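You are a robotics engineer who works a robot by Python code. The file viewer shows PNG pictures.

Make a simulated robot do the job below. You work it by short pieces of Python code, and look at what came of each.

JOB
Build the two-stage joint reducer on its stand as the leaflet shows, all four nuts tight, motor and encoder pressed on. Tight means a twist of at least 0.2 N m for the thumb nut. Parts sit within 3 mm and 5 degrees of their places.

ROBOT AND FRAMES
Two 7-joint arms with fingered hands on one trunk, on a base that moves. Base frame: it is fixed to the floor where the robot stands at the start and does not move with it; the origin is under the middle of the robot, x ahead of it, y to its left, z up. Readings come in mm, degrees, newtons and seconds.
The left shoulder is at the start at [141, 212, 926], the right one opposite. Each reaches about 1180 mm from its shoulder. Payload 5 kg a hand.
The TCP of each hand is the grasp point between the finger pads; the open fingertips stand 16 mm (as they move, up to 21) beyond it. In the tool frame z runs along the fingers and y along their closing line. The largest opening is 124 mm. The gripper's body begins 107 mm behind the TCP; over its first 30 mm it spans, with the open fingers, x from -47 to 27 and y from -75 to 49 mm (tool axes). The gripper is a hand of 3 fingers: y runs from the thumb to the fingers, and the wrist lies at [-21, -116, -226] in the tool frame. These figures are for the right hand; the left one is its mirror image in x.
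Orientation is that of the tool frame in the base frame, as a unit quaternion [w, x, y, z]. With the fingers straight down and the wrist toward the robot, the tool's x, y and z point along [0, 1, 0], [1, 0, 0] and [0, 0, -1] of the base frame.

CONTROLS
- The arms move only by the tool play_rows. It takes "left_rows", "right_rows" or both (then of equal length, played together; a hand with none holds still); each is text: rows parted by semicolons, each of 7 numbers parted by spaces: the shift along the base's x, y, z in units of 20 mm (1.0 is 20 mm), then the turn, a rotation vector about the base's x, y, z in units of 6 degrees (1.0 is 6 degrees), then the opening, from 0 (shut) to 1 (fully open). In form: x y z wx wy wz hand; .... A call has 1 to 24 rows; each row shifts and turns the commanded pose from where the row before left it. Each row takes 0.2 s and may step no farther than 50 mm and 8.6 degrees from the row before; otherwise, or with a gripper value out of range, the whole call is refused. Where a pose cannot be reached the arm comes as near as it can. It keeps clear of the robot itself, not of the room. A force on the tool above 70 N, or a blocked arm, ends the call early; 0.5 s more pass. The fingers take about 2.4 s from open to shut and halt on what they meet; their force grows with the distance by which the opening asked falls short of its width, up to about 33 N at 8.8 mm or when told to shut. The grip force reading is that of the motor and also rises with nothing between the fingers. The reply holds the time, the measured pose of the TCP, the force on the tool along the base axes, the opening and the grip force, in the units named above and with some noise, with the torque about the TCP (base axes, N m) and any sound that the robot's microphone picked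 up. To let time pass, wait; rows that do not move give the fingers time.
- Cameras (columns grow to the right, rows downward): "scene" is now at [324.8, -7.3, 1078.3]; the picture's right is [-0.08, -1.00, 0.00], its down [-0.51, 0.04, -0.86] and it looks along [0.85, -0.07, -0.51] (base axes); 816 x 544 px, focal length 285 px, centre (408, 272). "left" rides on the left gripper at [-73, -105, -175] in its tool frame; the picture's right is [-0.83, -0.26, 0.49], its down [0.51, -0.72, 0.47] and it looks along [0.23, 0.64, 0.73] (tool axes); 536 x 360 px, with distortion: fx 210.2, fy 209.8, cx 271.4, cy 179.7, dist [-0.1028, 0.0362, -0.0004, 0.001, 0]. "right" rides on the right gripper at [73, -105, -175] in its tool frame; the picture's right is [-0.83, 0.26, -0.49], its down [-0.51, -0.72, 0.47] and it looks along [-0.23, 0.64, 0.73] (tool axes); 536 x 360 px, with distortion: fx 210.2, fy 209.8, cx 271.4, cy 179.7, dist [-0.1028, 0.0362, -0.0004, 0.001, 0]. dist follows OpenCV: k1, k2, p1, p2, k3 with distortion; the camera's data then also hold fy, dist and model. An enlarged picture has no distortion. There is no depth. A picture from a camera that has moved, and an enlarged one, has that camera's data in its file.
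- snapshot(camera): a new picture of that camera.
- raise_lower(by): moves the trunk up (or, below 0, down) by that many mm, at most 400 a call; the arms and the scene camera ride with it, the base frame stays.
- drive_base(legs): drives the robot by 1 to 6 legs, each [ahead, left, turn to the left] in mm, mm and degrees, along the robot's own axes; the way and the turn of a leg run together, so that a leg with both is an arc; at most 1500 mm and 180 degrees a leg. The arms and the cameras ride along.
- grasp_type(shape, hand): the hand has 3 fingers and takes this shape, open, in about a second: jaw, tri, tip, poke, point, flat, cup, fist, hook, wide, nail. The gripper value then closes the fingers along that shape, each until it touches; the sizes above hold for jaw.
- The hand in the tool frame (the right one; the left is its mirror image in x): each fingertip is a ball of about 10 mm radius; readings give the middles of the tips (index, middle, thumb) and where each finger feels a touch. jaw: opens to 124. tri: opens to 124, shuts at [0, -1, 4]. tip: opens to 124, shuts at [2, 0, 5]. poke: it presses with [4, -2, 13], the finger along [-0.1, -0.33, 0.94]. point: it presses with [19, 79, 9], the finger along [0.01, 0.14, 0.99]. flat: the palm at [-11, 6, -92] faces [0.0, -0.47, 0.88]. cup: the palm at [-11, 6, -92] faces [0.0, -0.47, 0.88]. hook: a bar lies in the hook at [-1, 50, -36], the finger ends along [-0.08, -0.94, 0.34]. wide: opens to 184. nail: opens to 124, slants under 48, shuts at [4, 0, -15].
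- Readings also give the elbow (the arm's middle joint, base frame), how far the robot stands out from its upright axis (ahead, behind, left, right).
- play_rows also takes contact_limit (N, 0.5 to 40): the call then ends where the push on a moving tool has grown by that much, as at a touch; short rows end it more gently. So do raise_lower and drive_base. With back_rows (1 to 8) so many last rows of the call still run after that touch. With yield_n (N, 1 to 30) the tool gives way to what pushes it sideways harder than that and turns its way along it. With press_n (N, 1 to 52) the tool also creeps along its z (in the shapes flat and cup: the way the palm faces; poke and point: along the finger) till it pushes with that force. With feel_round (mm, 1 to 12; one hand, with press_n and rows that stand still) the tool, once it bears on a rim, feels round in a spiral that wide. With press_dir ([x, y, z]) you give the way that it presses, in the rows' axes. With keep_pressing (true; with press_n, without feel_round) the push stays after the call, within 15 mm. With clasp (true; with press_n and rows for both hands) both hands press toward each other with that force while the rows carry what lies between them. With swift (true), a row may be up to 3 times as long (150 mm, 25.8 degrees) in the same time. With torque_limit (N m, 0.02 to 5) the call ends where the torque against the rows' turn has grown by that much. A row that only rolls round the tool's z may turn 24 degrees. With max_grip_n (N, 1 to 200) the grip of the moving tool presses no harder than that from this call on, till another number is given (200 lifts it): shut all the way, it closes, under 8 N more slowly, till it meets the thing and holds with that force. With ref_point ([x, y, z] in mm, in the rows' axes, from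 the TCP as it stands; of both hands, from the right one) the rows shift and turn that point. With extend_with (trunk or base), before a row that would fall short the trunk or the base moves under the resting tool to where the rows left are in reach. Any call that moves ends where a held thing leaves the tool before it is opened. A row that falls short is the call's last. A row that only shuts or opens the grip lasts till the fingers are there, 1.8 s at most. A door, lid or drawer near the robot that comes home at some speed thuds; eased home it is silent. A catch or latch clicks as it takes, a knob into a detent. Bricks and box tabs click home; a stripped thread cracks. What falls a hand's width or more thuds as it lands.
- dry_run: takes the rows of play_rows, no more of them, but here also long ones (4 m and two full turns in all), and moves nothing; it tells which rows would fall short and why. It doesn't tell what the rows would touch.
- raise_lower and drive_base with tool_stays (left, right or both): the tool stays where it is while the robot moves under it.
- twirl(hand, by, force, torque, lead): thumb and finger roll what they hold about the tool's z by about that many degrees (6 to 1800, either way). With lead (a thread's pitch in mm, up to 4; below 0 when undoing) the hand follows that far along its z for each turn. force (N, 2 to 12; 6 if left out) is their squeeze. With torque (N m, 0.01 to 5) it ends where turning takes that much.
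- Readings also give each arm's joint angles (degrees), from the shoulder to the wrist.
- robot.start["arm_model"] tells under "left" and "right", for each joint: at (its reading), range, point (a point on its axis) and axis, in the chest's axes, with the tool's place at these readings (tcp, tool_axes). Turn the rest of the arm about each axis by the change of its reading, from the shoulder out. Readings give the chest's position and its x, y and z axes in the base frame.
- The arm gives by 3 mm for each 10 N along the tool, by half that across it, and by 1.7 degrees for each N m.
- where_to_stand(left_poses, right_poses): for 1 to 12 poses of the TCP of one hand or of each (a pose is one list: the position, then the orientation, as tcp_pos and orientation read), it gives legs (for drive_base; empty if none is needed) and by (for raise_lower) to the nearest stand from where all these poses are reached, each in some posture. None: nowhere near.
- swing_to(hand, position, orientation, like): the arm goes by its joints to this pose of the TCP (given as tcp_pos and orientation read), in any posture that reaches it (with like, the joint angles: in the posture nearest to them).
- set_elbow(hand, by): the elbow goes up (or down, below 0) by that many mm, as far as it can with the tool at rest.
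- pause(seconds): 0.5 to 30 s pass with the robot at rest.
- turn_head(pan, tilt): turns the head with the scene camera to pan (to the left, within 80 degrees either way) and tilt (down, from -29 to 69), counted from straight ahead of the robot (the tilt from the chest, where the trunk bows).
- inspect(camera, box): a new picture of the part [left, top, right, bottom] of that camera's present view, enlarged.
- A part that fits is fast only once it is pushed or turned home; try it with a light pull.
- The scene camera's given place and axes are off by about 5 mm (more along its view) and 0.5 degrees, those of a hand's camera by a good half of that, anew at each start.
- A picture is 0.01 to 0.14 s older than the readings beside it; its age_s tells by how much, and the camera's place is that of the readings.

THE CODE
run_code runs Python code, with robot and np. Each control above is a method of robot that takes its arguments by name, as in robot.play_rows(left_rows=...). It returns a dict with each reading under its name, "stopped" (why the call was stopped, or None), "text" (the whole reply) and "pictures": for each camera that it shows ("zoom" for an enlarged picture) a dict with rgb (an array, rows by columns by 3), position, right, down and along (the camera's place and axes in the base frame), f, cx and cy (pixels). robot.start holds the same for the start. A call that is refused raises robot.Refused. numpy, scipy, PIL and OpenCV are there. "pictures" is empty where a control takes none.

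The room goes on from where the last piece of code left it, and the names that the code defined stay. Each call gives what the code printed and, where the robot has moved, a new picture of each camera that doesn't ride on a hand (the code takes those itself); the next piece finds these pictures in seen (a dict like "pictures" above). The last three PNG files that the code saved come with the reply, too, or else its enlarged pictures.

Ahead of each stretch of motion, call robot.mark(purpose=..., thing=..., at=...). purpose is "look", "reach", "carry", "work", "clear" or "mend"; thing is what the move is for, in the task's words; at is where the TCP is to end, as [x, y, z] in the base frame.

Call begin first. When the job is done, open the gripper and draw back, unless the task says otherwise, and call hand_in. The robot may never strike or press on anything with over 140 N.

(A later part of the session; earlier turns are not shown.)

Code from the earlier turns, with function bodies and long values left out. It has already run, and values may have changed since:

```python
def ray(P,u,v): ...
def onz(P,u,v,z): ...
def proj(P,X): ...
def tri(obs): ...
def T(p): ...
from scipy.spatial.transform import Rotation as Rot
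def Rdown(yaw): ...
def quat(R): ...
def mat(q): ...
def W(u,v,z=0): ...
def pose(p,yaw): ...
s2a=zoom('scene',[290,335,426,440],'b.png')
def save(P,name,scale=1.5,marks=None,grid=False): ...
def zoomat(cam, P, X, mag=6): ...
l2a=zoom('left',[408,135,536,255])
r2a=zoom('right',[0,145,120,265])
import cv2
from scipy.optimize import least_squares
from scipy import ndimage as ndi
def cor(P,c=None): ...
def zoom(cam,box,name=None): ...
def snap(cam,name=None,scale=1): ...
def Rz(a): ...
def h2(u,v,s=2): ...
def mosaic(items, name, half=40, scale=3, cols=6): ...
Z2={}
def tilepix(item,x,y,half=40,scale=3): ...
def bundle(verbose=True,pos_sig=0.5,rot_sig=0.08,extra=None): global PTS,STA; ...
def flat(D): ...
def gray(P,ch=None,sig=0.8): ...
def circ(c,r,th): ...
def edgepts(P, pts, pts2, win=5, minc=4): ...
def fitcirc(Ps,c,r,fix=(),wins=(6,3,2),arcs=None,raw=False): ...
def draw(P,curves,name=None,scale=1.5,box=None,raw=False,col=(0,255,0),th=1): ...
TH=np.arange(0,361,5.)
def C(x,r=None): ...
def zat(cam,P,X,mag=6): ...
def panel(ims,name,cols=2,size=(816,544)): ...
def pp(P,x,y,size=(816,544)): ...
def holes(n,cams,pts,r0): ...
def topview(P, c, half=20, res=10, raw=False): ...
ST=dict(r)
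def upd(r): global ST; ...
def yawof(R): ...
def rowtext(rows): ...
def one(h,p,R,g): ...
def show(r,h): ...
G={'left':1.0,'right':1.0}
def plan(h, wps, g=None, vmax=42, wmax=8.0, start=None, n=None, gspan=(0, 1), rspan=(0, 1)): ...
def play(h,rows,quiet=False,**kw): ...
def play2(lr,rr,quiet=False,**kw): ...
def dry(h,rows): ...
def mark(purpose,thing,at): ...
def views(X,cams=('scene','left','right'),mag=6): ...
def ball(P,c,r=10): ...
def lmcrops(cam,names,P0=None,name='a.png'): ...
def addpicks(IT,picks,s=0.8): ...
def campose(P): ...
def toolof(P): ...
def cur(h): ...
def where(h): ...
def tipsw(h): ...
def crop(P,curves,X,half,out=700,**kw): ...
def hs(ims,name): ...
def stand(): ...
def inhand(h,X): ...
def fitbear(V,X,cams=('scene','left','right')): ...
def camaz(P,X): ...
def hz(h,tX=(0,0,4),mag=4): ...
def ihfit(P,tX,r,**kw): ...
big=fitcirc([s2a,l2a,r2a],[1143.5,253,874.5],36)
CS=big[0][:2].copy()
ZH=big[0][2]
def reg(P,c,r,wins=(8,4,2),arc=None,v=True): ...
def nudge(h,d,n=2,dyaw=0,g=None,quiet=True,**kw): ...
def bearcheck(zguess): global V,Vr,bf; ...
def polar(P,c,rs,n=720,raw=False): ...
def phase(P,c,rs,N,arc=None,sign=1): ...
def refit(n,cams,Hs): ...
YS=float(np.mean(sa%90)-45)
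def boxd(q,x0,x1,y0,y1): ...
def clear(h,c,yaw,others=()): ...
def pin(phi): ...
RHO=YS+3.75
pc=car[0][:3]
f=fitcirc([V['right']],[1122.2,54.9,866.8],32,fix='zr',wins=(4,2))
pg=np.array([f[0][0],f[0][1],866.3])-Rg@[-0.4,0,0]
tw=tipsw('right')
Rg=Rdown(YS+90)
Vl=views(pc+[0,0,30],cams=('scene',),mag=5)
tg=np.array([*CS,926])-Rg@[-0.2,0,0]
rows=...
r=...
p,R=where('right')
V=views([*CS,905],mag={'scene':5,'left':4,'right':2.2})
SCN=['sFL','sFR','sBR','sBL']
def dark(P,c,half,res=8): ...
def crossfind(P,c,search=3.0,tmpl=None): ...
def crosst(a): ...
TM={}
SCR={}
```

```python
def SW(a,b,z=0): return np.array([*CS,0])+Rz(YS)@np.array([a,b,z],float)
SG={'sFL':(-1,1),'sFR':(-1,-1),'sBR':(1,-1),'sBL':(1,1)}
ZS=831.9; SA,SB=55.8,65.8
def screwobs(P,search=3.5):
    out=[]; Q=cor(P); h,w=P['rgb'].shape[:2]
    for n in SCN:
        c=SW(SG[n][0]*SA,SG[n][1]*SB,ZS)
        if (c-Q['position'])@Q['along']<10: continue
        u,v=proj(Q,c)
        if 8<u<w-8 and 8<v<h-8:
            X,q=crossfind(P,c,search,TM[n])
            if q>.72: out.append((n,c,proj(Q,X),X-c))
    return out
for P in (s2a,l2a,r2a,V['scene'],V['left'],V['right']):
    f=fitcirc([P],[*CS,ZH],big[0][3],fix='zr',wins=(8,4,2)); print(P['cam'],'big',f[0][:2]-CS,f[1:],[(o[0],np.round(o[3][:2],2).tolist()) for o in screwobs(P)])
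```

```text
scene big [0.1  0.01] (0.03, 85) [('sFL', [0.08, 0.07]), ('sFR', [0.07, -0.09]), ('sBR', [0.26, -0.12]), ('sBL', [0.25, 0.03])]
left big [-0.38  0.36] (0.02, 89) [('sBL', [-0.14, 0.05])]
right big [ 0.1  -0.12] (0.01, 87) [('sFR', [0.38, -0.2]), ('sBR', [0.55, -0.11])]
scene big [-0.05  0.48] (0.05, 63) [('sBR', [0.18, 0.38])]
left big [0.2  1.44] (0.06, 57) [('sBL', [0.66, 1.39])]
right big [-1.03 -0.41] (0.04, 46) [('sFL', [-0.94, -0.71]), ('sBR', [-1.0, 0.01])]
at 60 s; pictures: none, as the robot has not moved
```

```python
ZS=832.15
_cor0=cor
def cor(P,c=None):
    Q=_cor0(P,c)
    if c is None and P.get('dc') is not None:
        d=P['dc']; Rd=Rot.from_rotvec(np.radians(d[3:])).as_matrix()
        Q['position']=Q['position']+d[:3]
        for k in ('right','down','along'): Q[k]=Rd@Q[k]
    return Q
def samp(F,cam,step=1.0):
    # F: features in the part's frame; cam: camera's place in that frame
    A=[];Tn=[]
    for f in F:
        if f[0]=='circ':
            c=np.array(f[1],float); r_=f[2]; mode=f[3] if len(f)>3 else 'all'
            az=np.arctan2(cam[1]-c[1],cam[0]-c[0]); n=max(int(2*np.pi*r_/step),20); t=np.arange(n)*2*np.pi/n
            if mode=='front': t=t[np.cos(t-az)>.25]
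            if mode=='back': t=t[np.cos(t-az)<-.1]
            A.append(c+r_*np.c_[np.cos(t),np.sin(t),0*t]); Tn.append(np.c_[-np.sin(t),np.cos(t),0*t])
        elif f[0]=='cyl':
            c=np.array(f[1],float); r_=f[2]; d=cam[:2]-c; L=np.linalg.norm(d); az=np.arctan2(d[1],d[0]); z=np.arange(f[3],f[4],step)
            if L<3*r_: continue
            for s in (1,-1):
                a=az+s*np.arccos(r_/L); A.append(np.c_[np.full(len(z),c[0]+r_*np.cos(a)),np.full(len(z),c[1]+r_*np.sin(a)),z]); Tn.append(np.tile([0,0,1.],(len(z),1)))
        elif f[0]=='line':
            a,b=np.array(f[1],float),np.array(f[2],float); L=np.linalg.norm(b-a); n=max(int(L/step),2); t=(np.arange(n)+.5)/n
            A.append(a+np.outer(t,b-a)); Tn.append(np.tile((b-a)/L,(n,1)))
    return np.vstack(A),np.vstack(Tn)
def Gs(P):
    if '_g' not in P: P['_g']=gray(P,sig=0.7)
    return P['_g']
def search(P,Q,X,Tn,winmm,minc=3.5):
    ok=((X-Q['position'])@Q['along'])>20
    p=np.atleast_2d(proj(Q,X)); t=np.atleast_2d(proj(Q,X+.05*Tn))-p; t/=np.linalg.norm(t,axis=1)[:,None]+1e-12; n=np.c_[t[:,1],-t[:,0]]
    win=max(winmm*Q['f']/np.median((X-Q['position'])@Q['along']),1.6)
    G_=Gs(P); h,w=G_.shape[:2]; ok&=(p[:,0]>3)&(p[:,0]<w-4)&(p[:,1]>3)&(p[:,1]<h-4)
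    s=np.arange(-np.ceil(win*2)/2-.5,np.ceil(win*2)/2+.51,.5); val=0
    for o in (-1,0,1):
        q=p[:,None]+s[None,:,None]*n[:,None]+o*t[:,None]
        val=val+np.stack([ndi.map_coordinates(G_[...,k],[q[...,1],q[...,0]],order=1,mode='nearest') for k in range(3)],-1)/3
    g=np.linalg.norm(val[:,2:]-val[:,:-2],axis=2); ss=s[1:-1]
    pk=np.zeros_like(g,bool); pk[:,1:-1]=(g[:,1:-1]>=g[:,:-2])&(g[:,1:-1]>=g[:,2:])
    sc=np.where(pk,np.sqrt(g)*(1-.45*np.abs(ss)/win),0); j=np.clip(np.argmax(sc,1),1,len(ss)-2); i=np.arange(len(p))
    ok&=(sc[i,j]>0)&(g[i,j]>minc); a,b,c_=g[i,j-1],g[i,j],g[i,j+1]; off=ss[j]+.5*np.clip((a-c_)/(2*(a-2*b+c_)-1e-9),-1,1)
    return ok,p+off[:,None]*n,n
def Rof(x): return Rot.from_rotvec(np.radians([x[3],x[4],0])).as_matrix()@Rz(x[5])
def fitpose(Ps,F,x0,sig,wins=(2.0,1.0,.5,.4),step=1.0,minc=3.5,v=True):
    # x: place, tilt about x and y, yaw (degrees); sig: prior widths, 0 = fixed
    x0=np.array(x0,float); x=x0.copy(); sig=np.array(sig,float); fr=np.where(sig>0)[0]; Qs=[cor(P) for P in Ps]
    for wn in wins:
        D=[]; R=Rof(x)
        for P,Q in zip(Ps,Qs):
            A,Tn=samp(F,R.T@(Q['position']-x[:3]),step); ok,e,n=search(P,Q,A@R.T+x[:3],Tn@R.T,wn,minc)
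            mm=np.median((A@R.T+x[:3]-Q['position'])@Q['along'])/Q['f']
            if ok.sum()>1: D.append((Q,A[ok],e[ok],n[ok],mm))
        def f(y,parts=False):
            xx=x.copy(); xx[fr]=y; R=Rof(xx)
            o=[((np.atleast_2d(proj(Q,A@R.T+xx[:3]))-e)*n).sum(1)*mm for Q,A,e,n,mm in D]
            if parts: return o
            o=np.concatenate(o); fs=max(wn/5,.1); o=np.sign(o)*np.sqrt(np.log1p((o/fs)**2))
            return np.r_[o*.5,(y-x0[fr])/sig[fr]]
        x[fr]=least_squares(f,x[fr],diff_step=None,x_scale=1.0).x
    if v: print('  fit',x,[(Q['cam'],int((np.abs(o)<.2).sum()),len(o)) for (Q,*_),o in zip(D,f(x[fr],True))])
    return x
def outline(F,x,P,step=.7):
    R=Rof(x); A,_=samp(F,R.T@(cor(P)['position']-x[:3]),step); return A@R.T+x[:3]
def cropm(P,pts,X,halfmm,out=600,col=(0,255,0)):
    Q=cor(P); half=halfmm*Q['f']/((np.array(X)-Q['position'])@Q['along']); c=proj(Q,X); k=out/(2*half)
    M=np.array([[1/k,0,c[0]-half],[0,1/k,c[1]-half]]); im=cv2.warpAffine(P['rgb'],M,(out,out),flags=cv2.INTER_CUBIC|cv2.WARP_INVERSE_MAP)
    if pts is not None and len(pts):
        for q in (np.atleast_2d(proj(Q,pts))-(c-half))*k:
            if 0<q[0]<out and 0<q[1]<out: cv2.circle(im,(int(round(q[0]*16)),int(round(q[1]*16))),14,col,-1,cv2.LINE_AA,4)
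    return im
def standF(zlo=877,bigc=True):
    F=[('cyl',SW(a*38.85,b*38.85)[:2],RSTUD,zlo,932) for a in (1,-1) for b in (1,-1)]
    if bigc: F.append(('circ',[*CS,ZH],big[0][3]))
    return F
RSTUD=2.5
def register(cam,Pz,F,P0=None,v=True,extra=()):
    # Pz: enlarged pictures of this moment; sets their 'dc'
    P0=P0 or snap(cam); obs=[]; h,w=P0['rgb'].shape[:2]
    for n in SCN:
        c=SW(SG[n][0]*SA,SG[n][1]*SB,ZS); Q=cor(P0)
        if (c-Q['position'])@Q['along']<20: continue
        u,v_=proj(Q,c)
        if not(4<u<w-4 and 4<v_<h-4): continue
        z=zat(cam,P0,c,5); X,q=crossfind(z,c,4.0,TM[n])
        if q>.72: obs.append((z,c,proj(cor(z),X)))
    d=np.zeros(6); sg=np.array([1.5,1.5,1.5,.12,.12,.12])
    W_=lambda P,d:cor({**P,'dc':d})
    for wn in ([None] if obs else [2.5,1.5])+[1.2,.6,.4]:
        D=[]
        if wn and F:
            for P in Pz:
                Q=W_(P,d); A,Tn=samp(F,Q['position'],1.0); ok,e,n=search(P,Q,A,Tn,wn)
                if ok.sum()>1: D.append((P,A[ok],e[ok],n[ok],np.median((A-Q['position'])@Q['along'])/Q['f']))
        def f(y,parts=False):
            a=[(proj(W_(z,y),c)-uv)*((c-z['position'])@z['along'])/z['f'] for z,c,uv in obs]
            o=[((np.atleast_2d(proj(W_(P,y),A))-e)*n).sum(1)*mm for P,A,e,n,mm in D]
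            if parts: return a,o
            o=np.concatenate(o) if o else np.zeros(0); fs=max((wn or 1)/5,.1); o=np.sign(o)*np.sqrt(np.log1p((o/fs)**2))
            a=np.ravel(a)/.15; a=np.sign(a)*np.sqrt(9*np.log1p(a**2/9))
            return np.r_[a,o*.4,y/sg]
        d=least_squares(f,d,x_scale=sg).x
    a,o=f(d,True)
    if v: print('  reg',cam,d,'screws',[round(float(np.linalg.norm(x)),2) for x in a],'edges',[(int((np.abs(x)<.2).sum()),len(x)) for x in o])
    for P in list(Pz)+[P0]: P['dc']=d
    return d
def look(X,F,cams=('scene','left','right'),mag={'scene':6,'left':5,'right':2.6},v=True):
    out={}
    for c in cams:
        P0=snap(c); m=mag[c] if isinstance(mag,dict) else mag; z=zat(c,P0,X,m); register(c,[z],F,P0,v); out[c]=z; out[c+'0']=P0
    return out
for r_ in (2.3,2.5,2.7,2.9):
    RSTUD=r_; print(r_); fitpose([s2a,l2a,r2a],standF(877,False),[0,0,0,0,0,0],[.5,.5,0,0,0,0],wins=(.6,.4))
```

```text
2.3
  fit [0.17 0.56 0.   0.   0.   0.  ] [('scene', 220, 297), ('left', 188, 263), ('right', 115, 185)]
2.5
  fit [-0.01 -0.31  0.    0.    0.    0.  ] [('scene', 207, 308), ('left', 164, 387), ('right', 29, 325)]
2.7
  fit [-0.19 -0.07  0.    0.    0.    0.  ] [('scene', 271, 435), ('left', 237, 400), ('right', 24, 315)]
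2.9
  fit [-0.18  0.02  0.    0.    0.    0.  ] [('scene', 422, 435), ('left', 209, 405), ('right', 15, 306)]
at 60 s; pictures: none, as the robot has not moved
```

```python
for a,b in [(1,1),(1,-1),(-1,-1),(-1,1)]:
    c=SW(a*38.85,b*38.85)
    x=fitpose([s2a,l2a,r2a],[('cyl',(0,0),2.95,880,915)],[c[0],c[1],0,0,0,0],[1,1,0,0,0,0],wins=(.8,.5,.4)); print(Rz(-YS)@(x[:3]-[*CS,0]))
RSTUD=2.95
hs([cropm(P,samp(standF(),cor(P)['position'])[0],[*CS,895],75,620) for P in (s2a,l2a,r2a)],'a.png')
V=look([*CS,905],standF(877),mag={'scene':5,'left':4,'right':2.2})
def carrierF(th=8,pins=True):
    F=[('circ',(0,0,0),32),('circ',(0,0,-th),32,'front')]
    if pins:
        for k in range(3):
            c=22.45*np.array([np.cos(np.radians(120*k)),np.sin(np.radians(120*k))]); F+=[('cyl',c,2.9,.5,9.5),('circ',(*c,0),2.9,'front')]
    return F
p,R=cur('right'); cams=('scene','left','right')
xc=fitpose([V[c] for c in cams],carrierF(),[p[0]+1,p[1]-1,p[2]+1,0,0,YS+85],[3,3,3,2,2,3],wins=(3,2,1,.5,.4))
hs([cropm(V[c],outline(carrierF(),xc,V[c]),xc[:3],45) for c in cams],'b.png')
```

```text
fit [1194.09  274.25    0.      0.      0.      0.  ] [('scene', 35, 70), ('left', 31, 54), ('right', 35, 70)]
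[38.9  38.79  0.  ]
  fit [1164.66  202.25    0.      0.      0.      0.  ] [('scene', 37, 70), ('left', 34, 70), ('right', 22, 70)]
[ 38.87 -38.99   0.  ]
  fit [1092.69  231.57    0.      0.      0.      0.  ] [('scene', 38, 68), ('left', 32, 70), ('right', 32, 70)]
[-38.85 -39.05   0.  ]
  fit [1121.88  303.85    0.      0.      0.      0.  ] [('scene', 52, 70), ('left', 36, 68)]
[-39.14  38.9    0.  ]
  reg scene [ 0.72 -0.37 -1.12  0.   -0.02 -0.05] screws [0.17, 0.05, 0.1] edges [(357, 448)]
  reg left [ 0.49 -1.53 -1.29 -0.05  0.06 -0.03] screws [0.04, 0.11] edges [(186, 313)]
  reg right [ 0.67  0.13  0.96  0.08  0.04 -0.12] screws [0.15, 0.1, 0.13] edges [(232, 424)]
  fit [1143.59  255.16  928.52   -0.85   -0.29   63.25] [('scene', 267, 327), ('left', 135, 230), ('right', 148, 218)]
at 60 s; pictures: a.png, b.png
```

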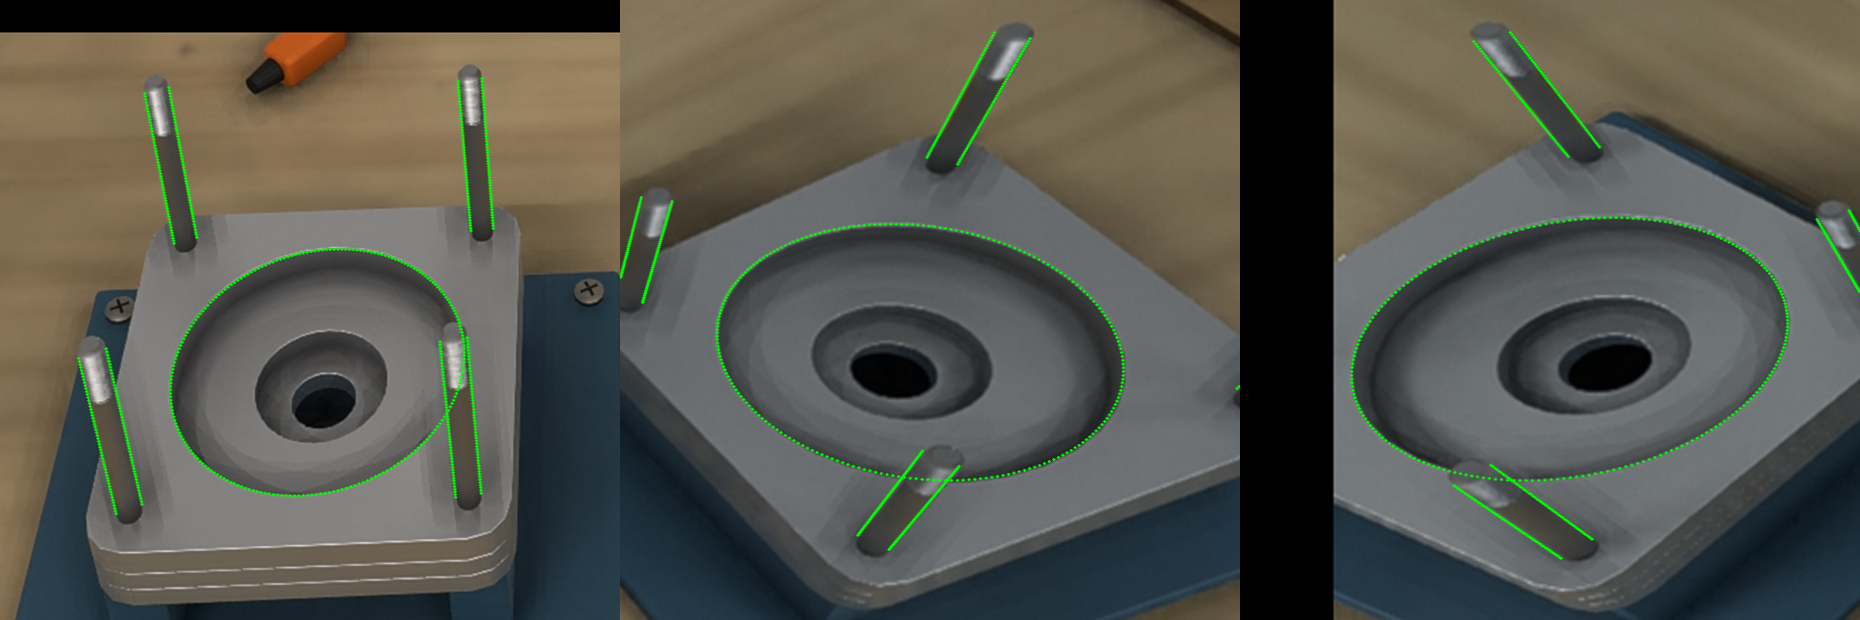

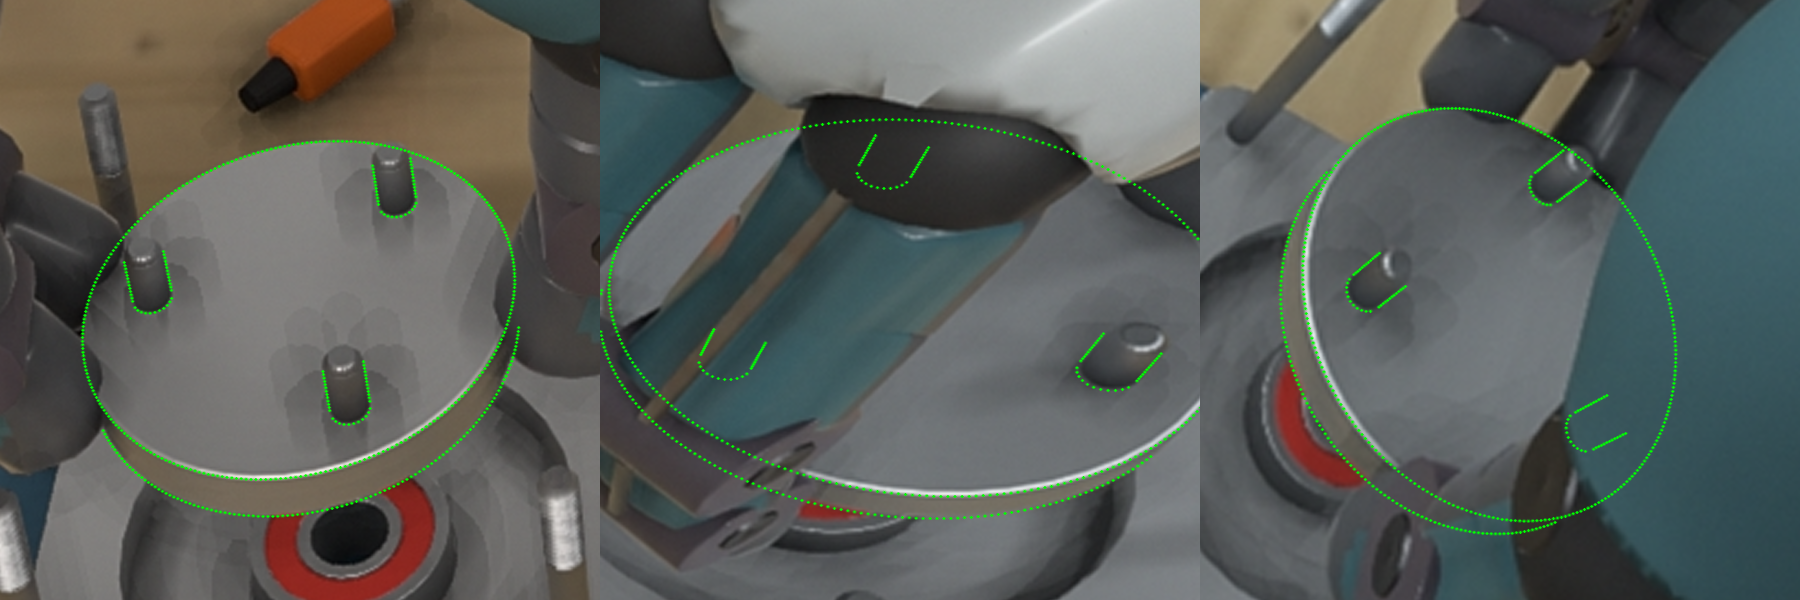

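```python
def movepart(h,x,xt,n=3,g=None,quiet=True,**kw):
    x=np.array(x,float); xt=np.array(xt,float); p,R=cur(h); D=Rof(xt)@Rof(x).T
    pn=xt[:3]+D@(p-x[:3]); w=np.degrees(Rot.from_matrix(D).as_rotvec()); g=G[h] if g is None else g
    return play(h,[[*((pn-p)/20/n),*(w/6/n),g]]*n,quiet=quiet,**kw)
def showfit(V,F,x,half,name='a.png',cams=None):
    hs([cropm(V[c],outline(F,x,V[c]),x[:3],half) for c in (cams or [c for c in ('scene','left','right') if c in V])],name)
xt=[*CS,917,0,0,YS+85]
r=movepart('right',xc,xt)
V=look([*CS,900],standF(877),mag={'scene':5,'left':4,'right':2.2})
xc=fitpose([V[c] for c in cams],carrierF(),xt,[3,3,3,2,2,3],wins=(2,1,.5,.4)); print(xc[:2]-CS)
showfit(V,carrierF(),xc,50)
```

```text
reg scene [ 1.   -0.09 -0.91  0.01 -0.02 -0.06] screws [0.12, 0.1, 0.11] edges [(354, 472)]
  reg left [ 0.87 -1.93 -1.43 -0.01  0.05 -0.06] screws [0.08, 0.03] edges [(186, 322)]
  reg right [ 1.16  0.07  2.57 -0.    0.06 -0.08] screws [0.11, 0.07, 0.05] edges [(182, 367)]
  fit [1143.15  251.42  918.18   -0.36   -0.04   62.77] [('scene', 231, 329), ('left', 97, 206), ('right', 85, 214)]
[-0.27 -1.62]
at 61 s; pictures: scene, a.png
```

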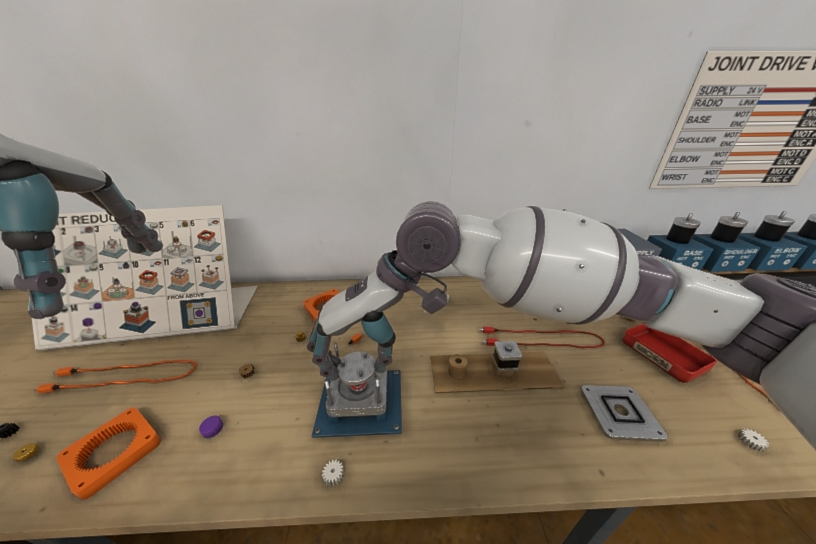

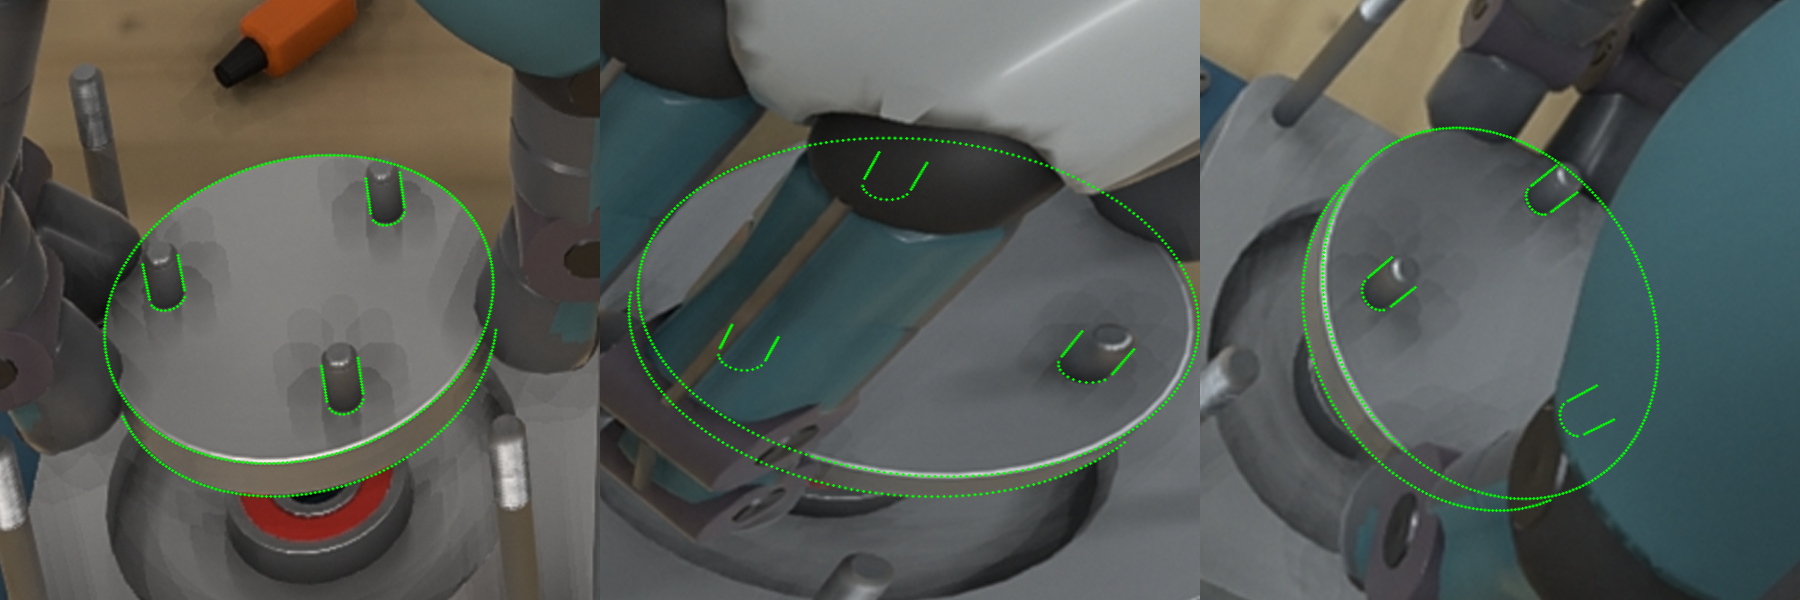

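```python
r=nudge('right',[0.2,1.3,-2],n=1)
V=look([*CS,900],standF(877),mag={'scene':5,'left':4,'right':2.2})
xc=fitpose([V[c] for c in cams],carrierF(),[*CS,916,0,0,YS+85],[3,3,3,2,2,3],wins=(2,1,.5,.4)); print(xc[:2]-CS)
```

```text
reg scene [ 0.55  0.05 -1.13 -0.   -0.04 -0.1 ] screws [0.11, 0.08, 0.07] edges [(339, 448)]
  reg left [ 0.62 -1.54 -1.42 -0.03  0.08 -0.03] screws [0.04, 0.08] edges [(179, 316)]
  reg right [-0.37  2.48  1.35  0.16 -0.01 -0.16] screws [0.06, 0.28] edges [(193, 367)]
  fit [1144.35  253.42  915.54   -0.25   -0.16   62.74] [('scene', 268, 327), ('left', 125, 234), ('right', 153, 213)]
[0.94 0.38]
at 61 s; pictures: scene, 419_zoom.png, 420_zoom.png, 421_zoom.png
```

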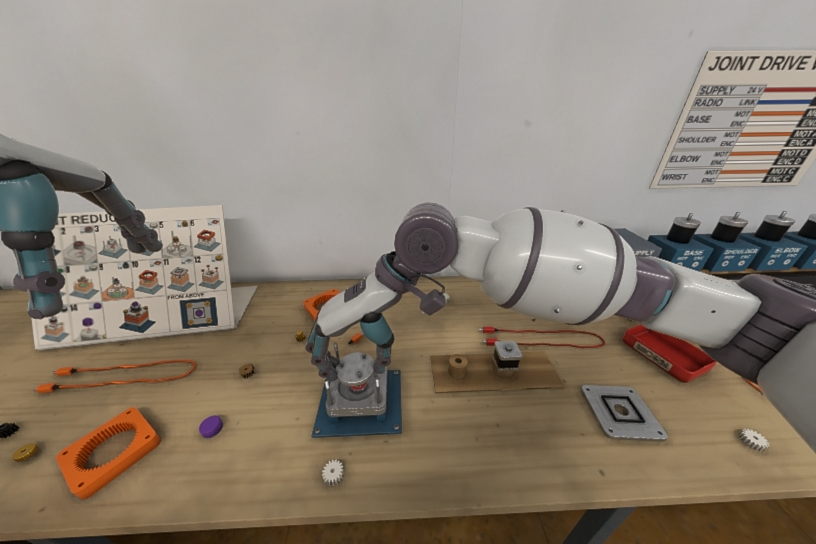

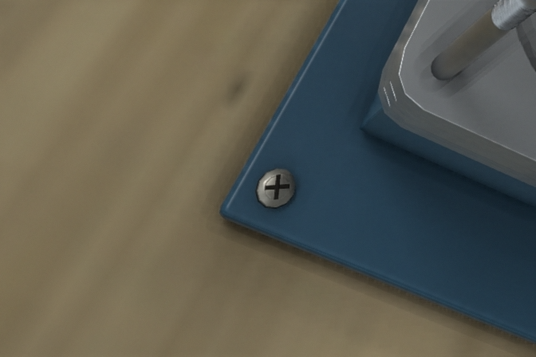

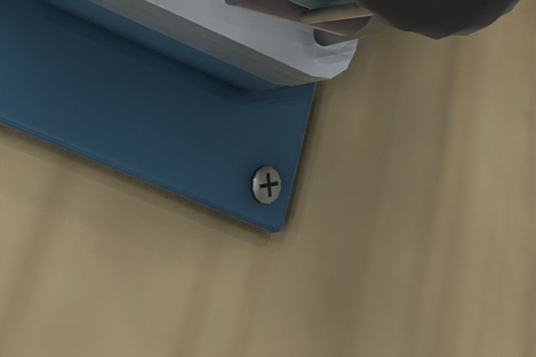

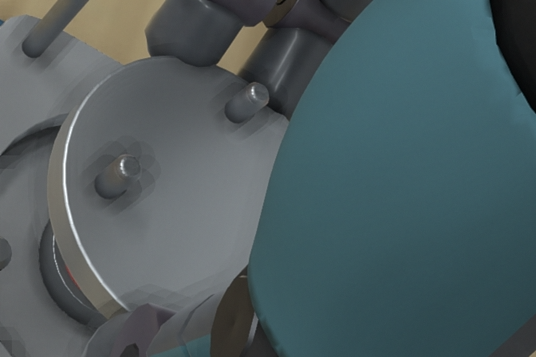

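```python
r=nudge('right',[-0.45,-0.45,-1.5],n=1)
r=nudge('right',[0,0,-24],n=12,contact_limit=3.5,quiet=False)
p,R=where('right')
V=look([*CS,895],standF(877),mag={'scene':5,'left':4,'right':2.2},v=False)
xc=fitpose([V[c] for c in cams],carrierF(),[*CS,p[2]+2,0,0,YS+85],[3,3,3,2,2,3],wins=(3,2,1,.5,.4)); print(xc[:2]-CS)
showfit(V,carrierF(),xc,50)
```

```text
t 64.6 stop: None | pos [1140.1  252.3  888.2] yaw 67.4 z [-0.002, 0.011, -1.0] F [-0.3, -0.8, -0.6] T [0.01, -0.01, 0.01] w 54.3 gf 9.9
   tips [[12.1, 35.4, 4.8], [-12.7, 38.2, 5.0], [-0.4, -40.0, 3.0]] joints [108.2, 37.5, -74.7, 116.6, 89.0, -63.8, -11.6]
   > right_touch: [[8.4, 29.6, 5.0], [-8.9, 30.9, 4.9], [-0.4, -30.7, 3.7]]
   > right joints allow a turn about the tool's z of: [160.0, -170.0]
right tool [1142.5   252.69  888.68] yaw 67.41 z [-0.0042, 0.0118, -0.9999]
  fit [1143.5   252.29  890.02    0.2     0.12   62.32] [('scene', 277, 333), ('left', 118, 225), ('right', 134, 208)]
[ 0.08 -0.75]
at 65 s; pictures: scene, a.png
```

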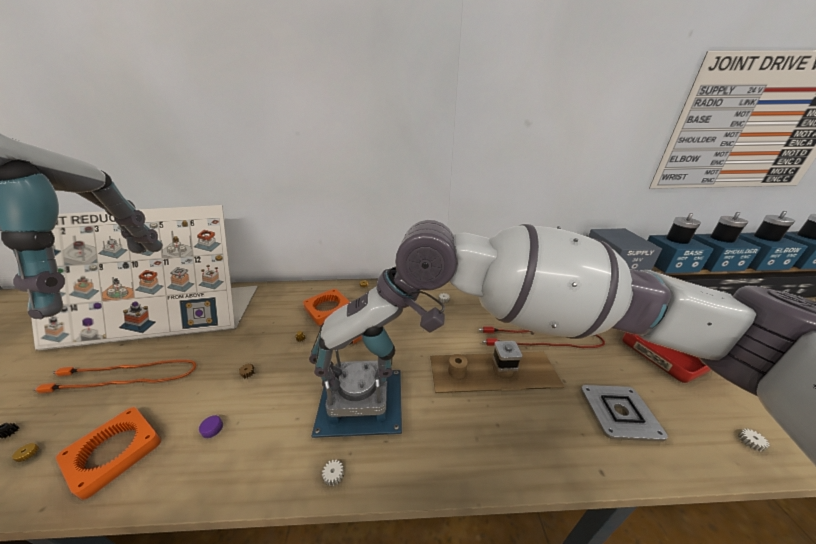

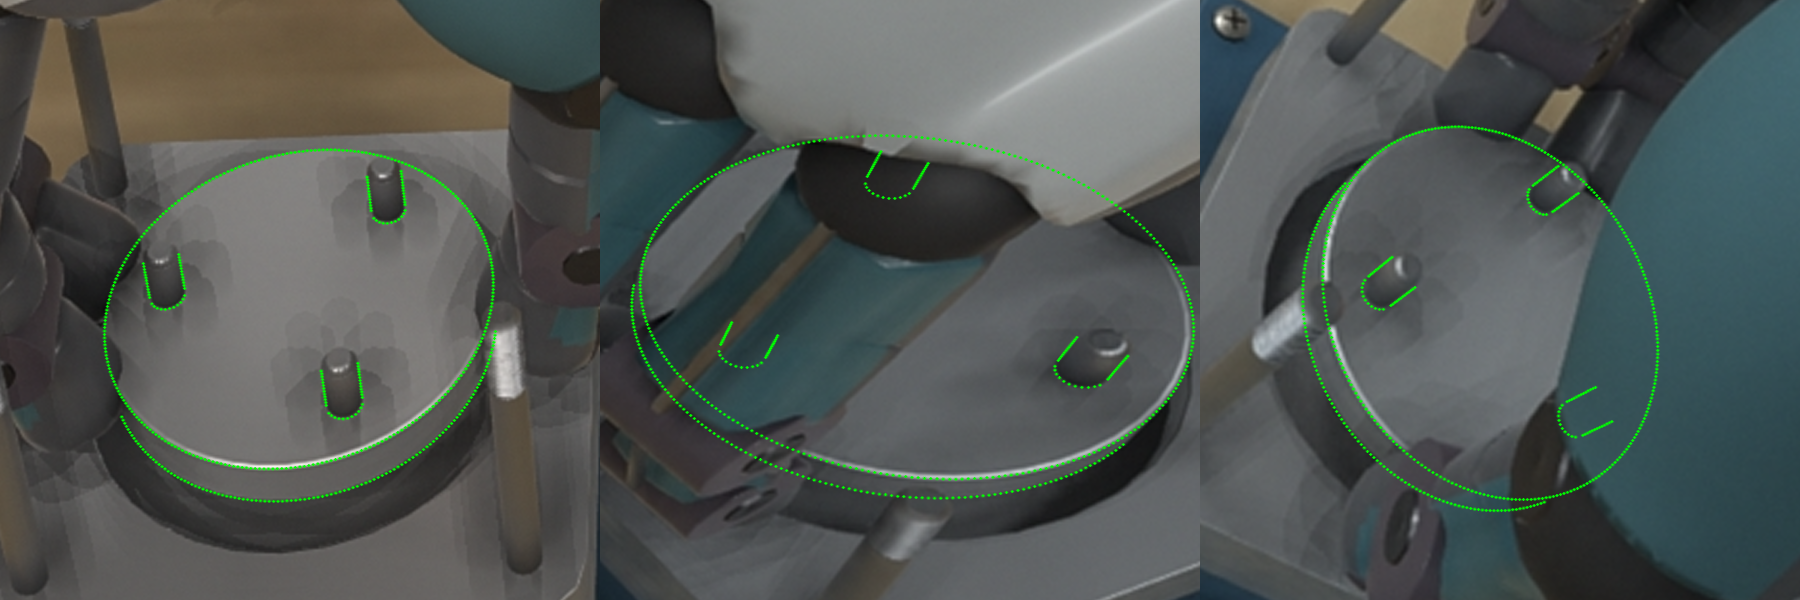

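```python
mark('clear','output carrier',[*CS,915])
r=play('right',[[0,0,0,0,0,0,70/124],[0,0,.2,0,0,0,74/124],[0,0,.45,0,0,0,74/124],[0,0,.6,0,0,0,74/124]])
V=look([*CS,885],standF(877,False),mag={'scene':5,'left':4,'right':2.2},v=False)
xc=fitpose([V[c] for c in cams],carrierF(),[*CS,883,0,0,YS+85],[3,3,3,2,2,3],wins=(3,2,1,.5,.4)); print(xc[:2]-CS)
showfit(V,carrierF(),xc,50)
```

```text
t 66.7 stop: None | pos [1141.  251.  915.] yaw 67.4 z [-0.002, 0.011, -1.0] F [0.4, 0.2, 0.0] T [0.0, -0.03, 0.0] w 73.2 gf 0.1
   tips [[12.2, 45.7, 5.6], [-11.9, 46.0, 5.5], [0.1, -47.0, 3.7]] joints [109.7, 37.3, -73.2, 116.5, 90.8, -65.4, -11.0]
   > right joints allow a turn about the tool's z of: [160.0, -170.0]
  fit [1143.46  252.66  882.87    0.12    0.04   62.84] [('scene', 301, 360), ('left', 157, 220), ('right', 124, 302)]
[ 0.05 -0.38]
at 67 s; pictures: scene, a.png
```

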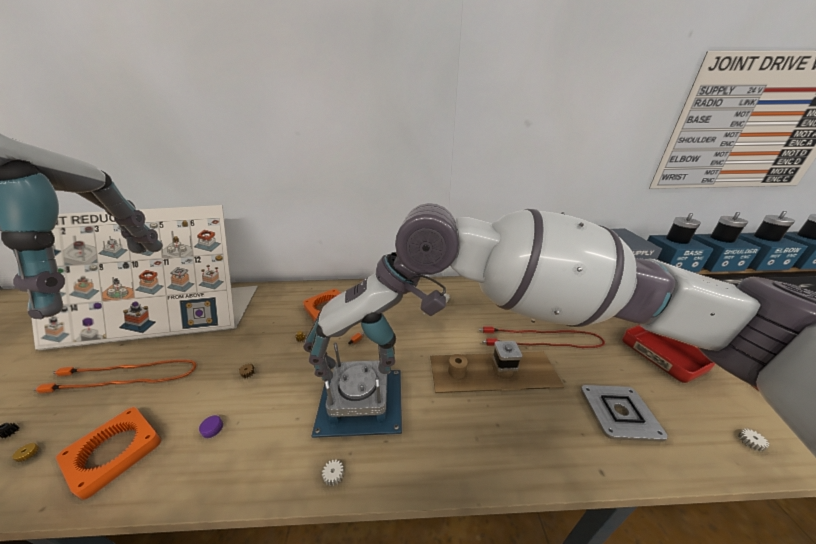

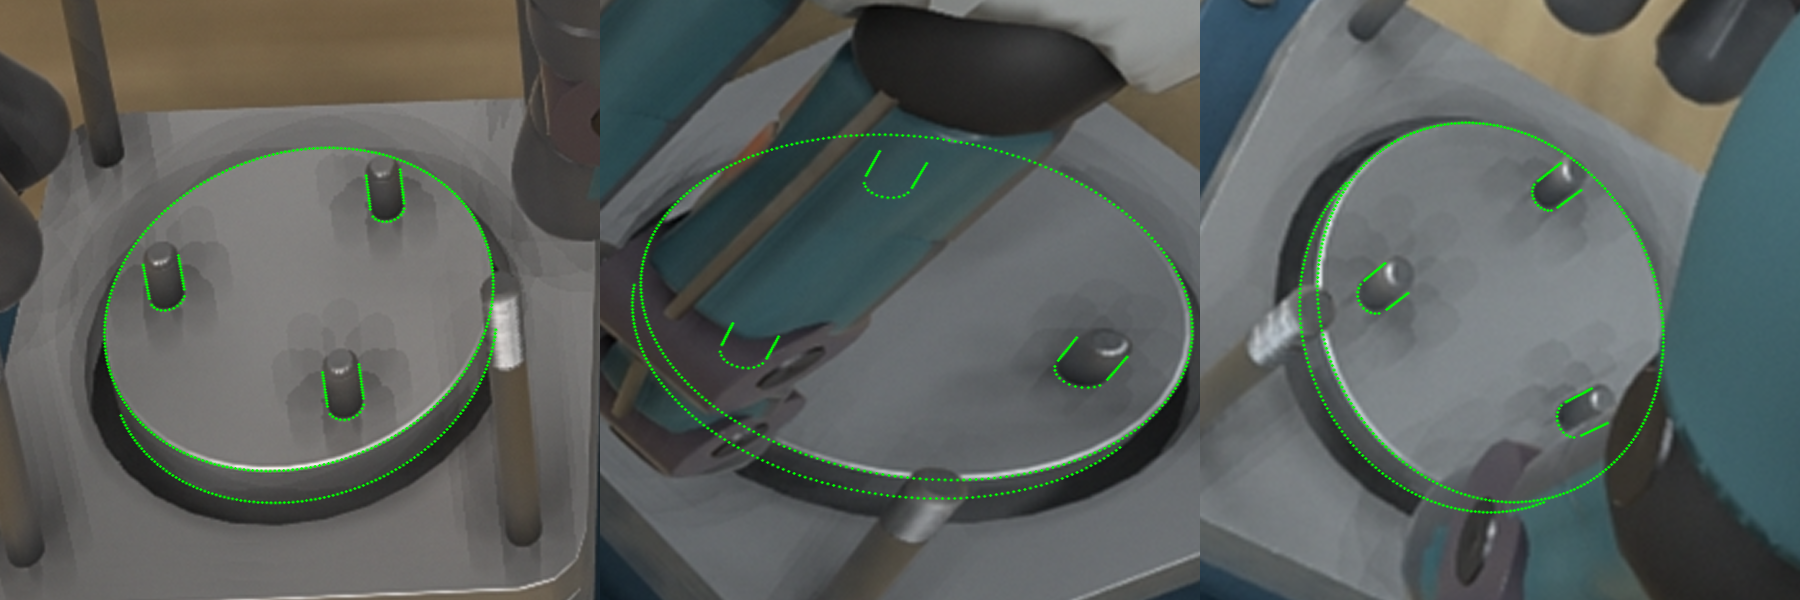

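```python
XC=xc.copy()
def gearF(N,rt,rr,wt,wr,z=0,tips=False):
    F=[]
    for k in range(N):
        R=Rz(360*k/N)
        for s in (1,-1): F.append(('line',R@[rr,s*wr,z],R@[rt,s*wt,z]))
        if tips: F.append(('line',R@[rt+.1,-wt,z],R@[rt+.1,wt,z]))
    return F
planetF=[('circ',(0,0,0),3.15)]*2+gearF(18,14.8,12.0,.55,1.45,tips=True)
def fitplanet(Ps,c,sig=(2,2,0,0,0,5),v=True,yaw=None,tilt=(0,0)):
    x=fitpose(Ps,[('circ',(0,0,0),3.15)],[*c,*tilt,0],[sig[0],sig[1],sig[2],0,0,0],wins=(3,1.5,.6),step=.5,v=False)
    if yaw is None:
        zs=[phase(P,x[:3],[13.0,13.5,14.0],18) for P in Ps]; z=sum(a*np.exp(1j*np.radians(18*p)) for p,a in zs); yaw=np.degrees(np.angle(z))/18
    x[5]=yaw
    return fitpose(Ps,planetF,x,sig,wins=(.7,.5,.4),step=.5,v=v)
ZP=835.3
PL={}
for n in ['p1','p2','p3','p4','p5']:
    Ps=[Z2[n,c] for c in cams if (n,c) in Z2]; PL[n]=fitplanet(Ps,PTS[n],sig=(2,2,2,0,0,5))
hs([cropm(Z2[n,c],outline(planetF,PL[n],Z2[n,c],.4),PL[n][:3],20,450) for n,c in [('p1','scene'),('p1','left'),('p2','right'),('p3','right')]],'a.png')
def psi(phi): return (phi+(48/18)*((RHO-phi+3.75)%7.5-3.75))%20
print([psi(XC[5]+120*k) for k in range(3)])
for h,ph,ys,oth in [('right',62.84,(76,96),[]),('left',182.84,(-84,-64,-44),[62.84]),('right',302.84,(16,36),[62.84,182.84])]:
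    print(h,ph,[(y,np.round(clear(h,pin(ph),y,[pin(o) for o in oth]),1)) for y in ys])
```

```text
fit [1042.86  324.55  835.52    0.      0.      7.86] [('scene', 215, 293), ('left', 226, 266)]
  fit [1422.22  109.    835.37    0.      0.     -3.73] [('scene', 270, 294), ('left', 45, 289), ('right', 246, 294)]
  fit [1350.11  -47.33  835.09    0.      0.     -0.85] [('scene', 256, 289), ('left', 31, 231), ('right', 230, 294)]
  fit [1216.64 -246.43  835.08    0.      0.      7.5 ] [('scene', 252, 289), ('right', 235, 294)]
  fit [1303.71 -310.28  835.06    0.      0.      7.82] [('scene', 254, 292), ('right', 246, 294)]
[np.float64(6.0394378384258545), np.float64(6.03943783842584), np.float64(6.03943783842584)]
right 62.84 [(76, array([10.3, 99. ])), (96, array([11.8, 99. ]))]
left 182.84 [(-84, array([-2.7, 11.3])), (-64, array([ 7.3, 20.2])), (-44, array([ 8.4, 17.5]))]
right 302.84 [(16, array([4.5, 1.7])), (36, array([-2.7,  8.3]))]
at 67 s; pictures: a.png
```

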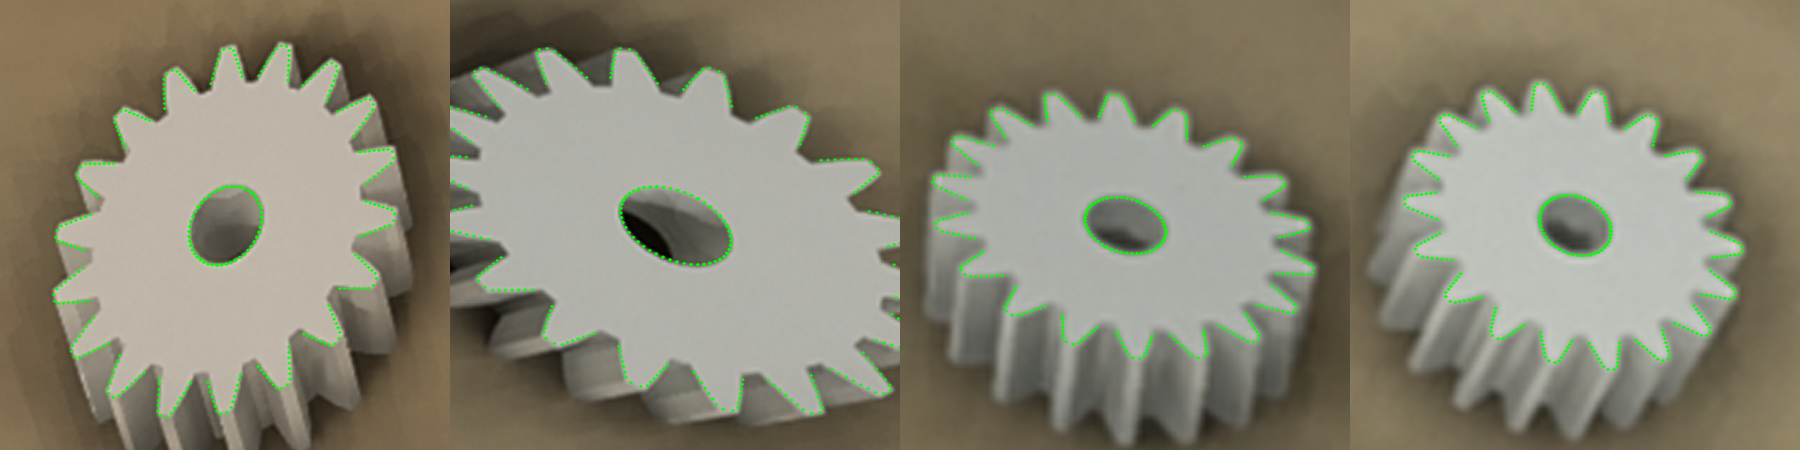

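```python
HT=823.2
def hop(h,pt,R,zc,g=None,rise=30,drop=35,**kw):
    # up, across at height zc, and down to pt
    p,R0_=cur(h); pt=np.array(pt,float); d=pt-p; d[2]=0; L=np.linalg.norm(d); e=d/max(L,1e-6); a=min(0.25*L,45)
    w=[]
    if zc-p[2]>20: w+=[([p[0],p[1],p[2]+max(0.6*(zc-p[2]),min(rise,zc-p[2]-8))],None),([*(p+e*a)[:2],zc],None)]
    if zc-pt[2]>20: w+=[([*(pt-e*a)[:2],zc],None),([pt[0],pt[1],pt[2]+max(0.6*(zc-pt[2]),min(drop,zc-pt[2]-8))],None)]
    return plan(h,w+[(pt,R)],g=g,**kw)
def gapyaw(x,want,pitch=20): return want+((x[5]+pitch/2-want+pitch/2)%pitch-pitch/2)
x3=PL['p3']; yg=gapyaw(x3,70); print(yg)
mark('reach','planet gear',[x3[0],x3[1],837])
r=upd(robot.grasp_type(shape='tip',hand='right')); G['right']=1.0
p,R=cur('right'); Rg=Rdown(yg); pt=np.array([x3[0],x3[1],858])-Rg@[.7,0,0]
rows=plan('right',[(p+[0,0,30],None),(p+[20,-30,55],None),(p+[90,-130,55],None),(pt+[-20,30,60],None),(pt+[0,0,25],None),(pt,Rg)],g=42/124,gspan=(0,.8))
print(len(rows))
if dry('right',rows): r=play('right',rows)
def ownplanet(h,x,name='a.png',scene=True):
    P0=snap(h); z=zat(h,P0,x[:3],5); p,R=toolof(P0)
    xo=fitplanet([z],x[:3],yaw=x[5]); print('in tool',R.T@(xo[:3]-p),'tool',p,'yaw %.2f'%yawof(R))
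    tw=np.array([p+R@np.array(t) for t in ST[h+'_fingertips']]); Ps=[zat(h,P0,x[:3]+[0,0,10],3)]
    if scene: Ps.append(zat('scene',snap('scene'),x[:3]+[0,0,10],6))
    hs([cropm(P,np.vstack([outline(planetF,xo,P,1)]+[ball(P,t,9.2) for t in tw[[0,2]]]),x[:3]+[0,0,10],50) for P in Ps],name)
    return xo
xo=ownplanet('right',x3)
```

```text
69.15072838959532
15
t 71.4 stop: None | pos [1348.6  -48.9  857.4] yaw 69.5 z [0.001, 0.004, -1.0] F [0.6, 0.2, -0.5] T [0.04, -0.01, -0.03] w 42.6 gf 0.0
   tips [[1.1, 31.0, 4.5], [-12.4, -4.0, -57.3], [0.7, -32.0, 2.5]] joints [109.6, 31.9, -68.1, 61.7, 105.9, -79.6, -64.1]
   > right joints allow a turn about the tool's z of: [240.0, -60.0]
  fit [1349.77  -47.98  835.09    0.      0.     -0.75] [('right', 256, 265)]
in tool [-1.42 -0.4  23.57] tool [1348.6   -47.26  858.66] yaw 69.64
at 71 s; pictures: scene, a.png
```

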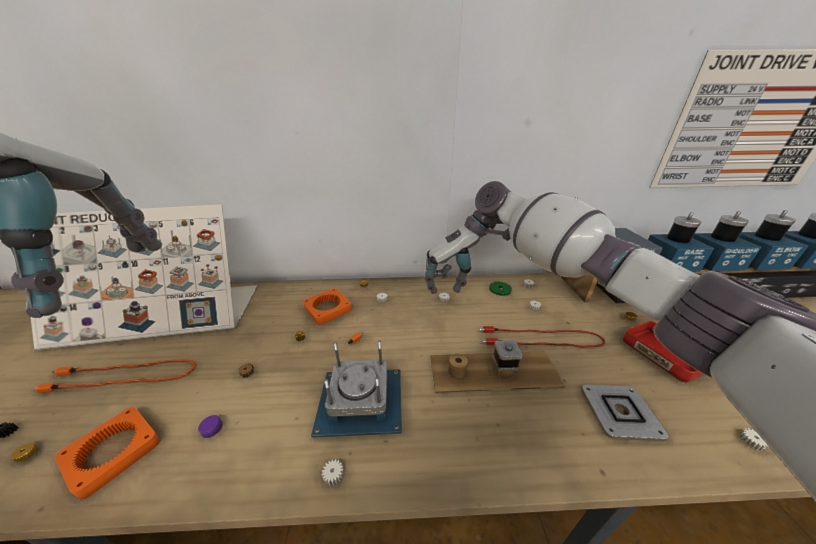

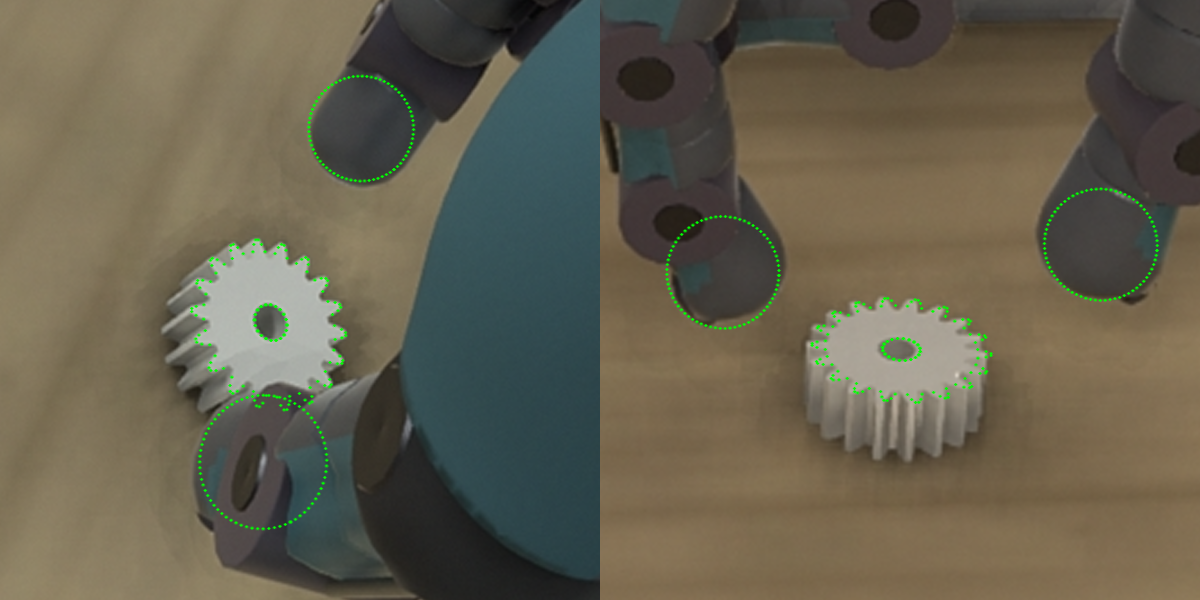

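```python
def setdown(h,target,tx,ztouch=836.3):
    p,R=cur(h); pg=np.array([target[0],target[1],ztouch+3.5])-R@np.array([tx[0],tx[1],0])
    play(h,plan(h,[(pg,None)],n=3),quiet=True)
    return play(h,[[0,0,-2/20,0,0,0,G[h]]]*4,contact_limit=2.0,quiet=True)
r=setdown('right',xo,(0.7,0)); where('right')
r=play('right',[[0,0,0,0,0,0,0]]*2,max_grip_n=5,press_n=1.5); where('right')
def ih_planet(h,t0=(0.7,0,2),yaw=None,free=True):
    P0=snap(h); p,R=toolof(P0); z=zat(h,P0,p+R@np.array(t0,float),5)
    x=fitplanet([z],p+R@np.array(t0,float),sig=(2,2,1.5,5,5,5) if free else (2,2,0,0,0,5),yaw=yaw); print('in tool',R.T@(x[:3]-p),'yaw rel %.1f'%((x[5]-yawof(R))%20))
    return x,z
xa,za=ih_planet('right')
hs([cropm(za,outline(planetF,xa,za,.6),xa[:3],30),cropm(zat('scene',snap('scene'),xa[:3],6),None,xa[:3],45)],'a.png')
```

```text
t 73.5 stop: stopped in row 4 (right hand): the force on the tool changed by as much as was asked; the commanded pose now lies on the row's line, as far along as the tool got | pos [1350.9  -48.8  835.7] yaw 69.5 z [0.001, 0.004, -1.0] F [0.1, 0.0, 0.5] T [-0.02, -0.01, -0.03] w 42.6 gf 0.1
   tips [[1.1, 31.0, 4.5], [-12.4, -4.0, -57.3], [0.7, -32.0, 2.5]] joints [108.2, 31.3, -67.8, 60.5, 105.1, -78.8, -65.4]
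   > right joints allow a turn about the tool's z of: [240.0, -60.0]
   > stopped in row 4 (right hand): the force on the tool changed by as much as was asked; the commanded pose now lies on the row's line, as far along as the tool got
right tool [1351.98  -47.29  837.11] yaw 69.53 z [0.0004, 0.005, -1.0]
t 75.5 stop: None | pos [1350.5  -49.3  836.2] yaw 69.5 z [0.0, 0.002, -1.0] F [-0.4, -0.9, 2.4] T [-0.11, 0.05, -0.02] w 22.6 gf 2.5
   tips [[1.5, 28.9, 4.6], [-12.4, -4.0, -57.3], [0.6, -14.9, 3.8]] joints [108.2, 31.3, -67.9, 60.5, 105.0, -78.9, -65.4]
   > left_mean force: [0.08, 0.05, -0.03]
   > right_mean force: [-0.43, -0.93, 2.36]
   > right_touch: [[1.5, 20.5, 6.2], -, [3.6, -16.8, 15.1]]
   > right joints allow a turn about the tool's z of: [240.0, -60.0]
right tool [1351.24  -49.3   836.64] yaw 69.58 z [-0.0018, 0.0044, -1.0]
  fit [1349.69  -49.92  835.53   -0.02   -0.11   -5.66] [('right', 62, 86)]
in tool [ 1.23 -1.12  1.11] yaw rel 4.8
at 75 s; pictures: scene, a.png
```

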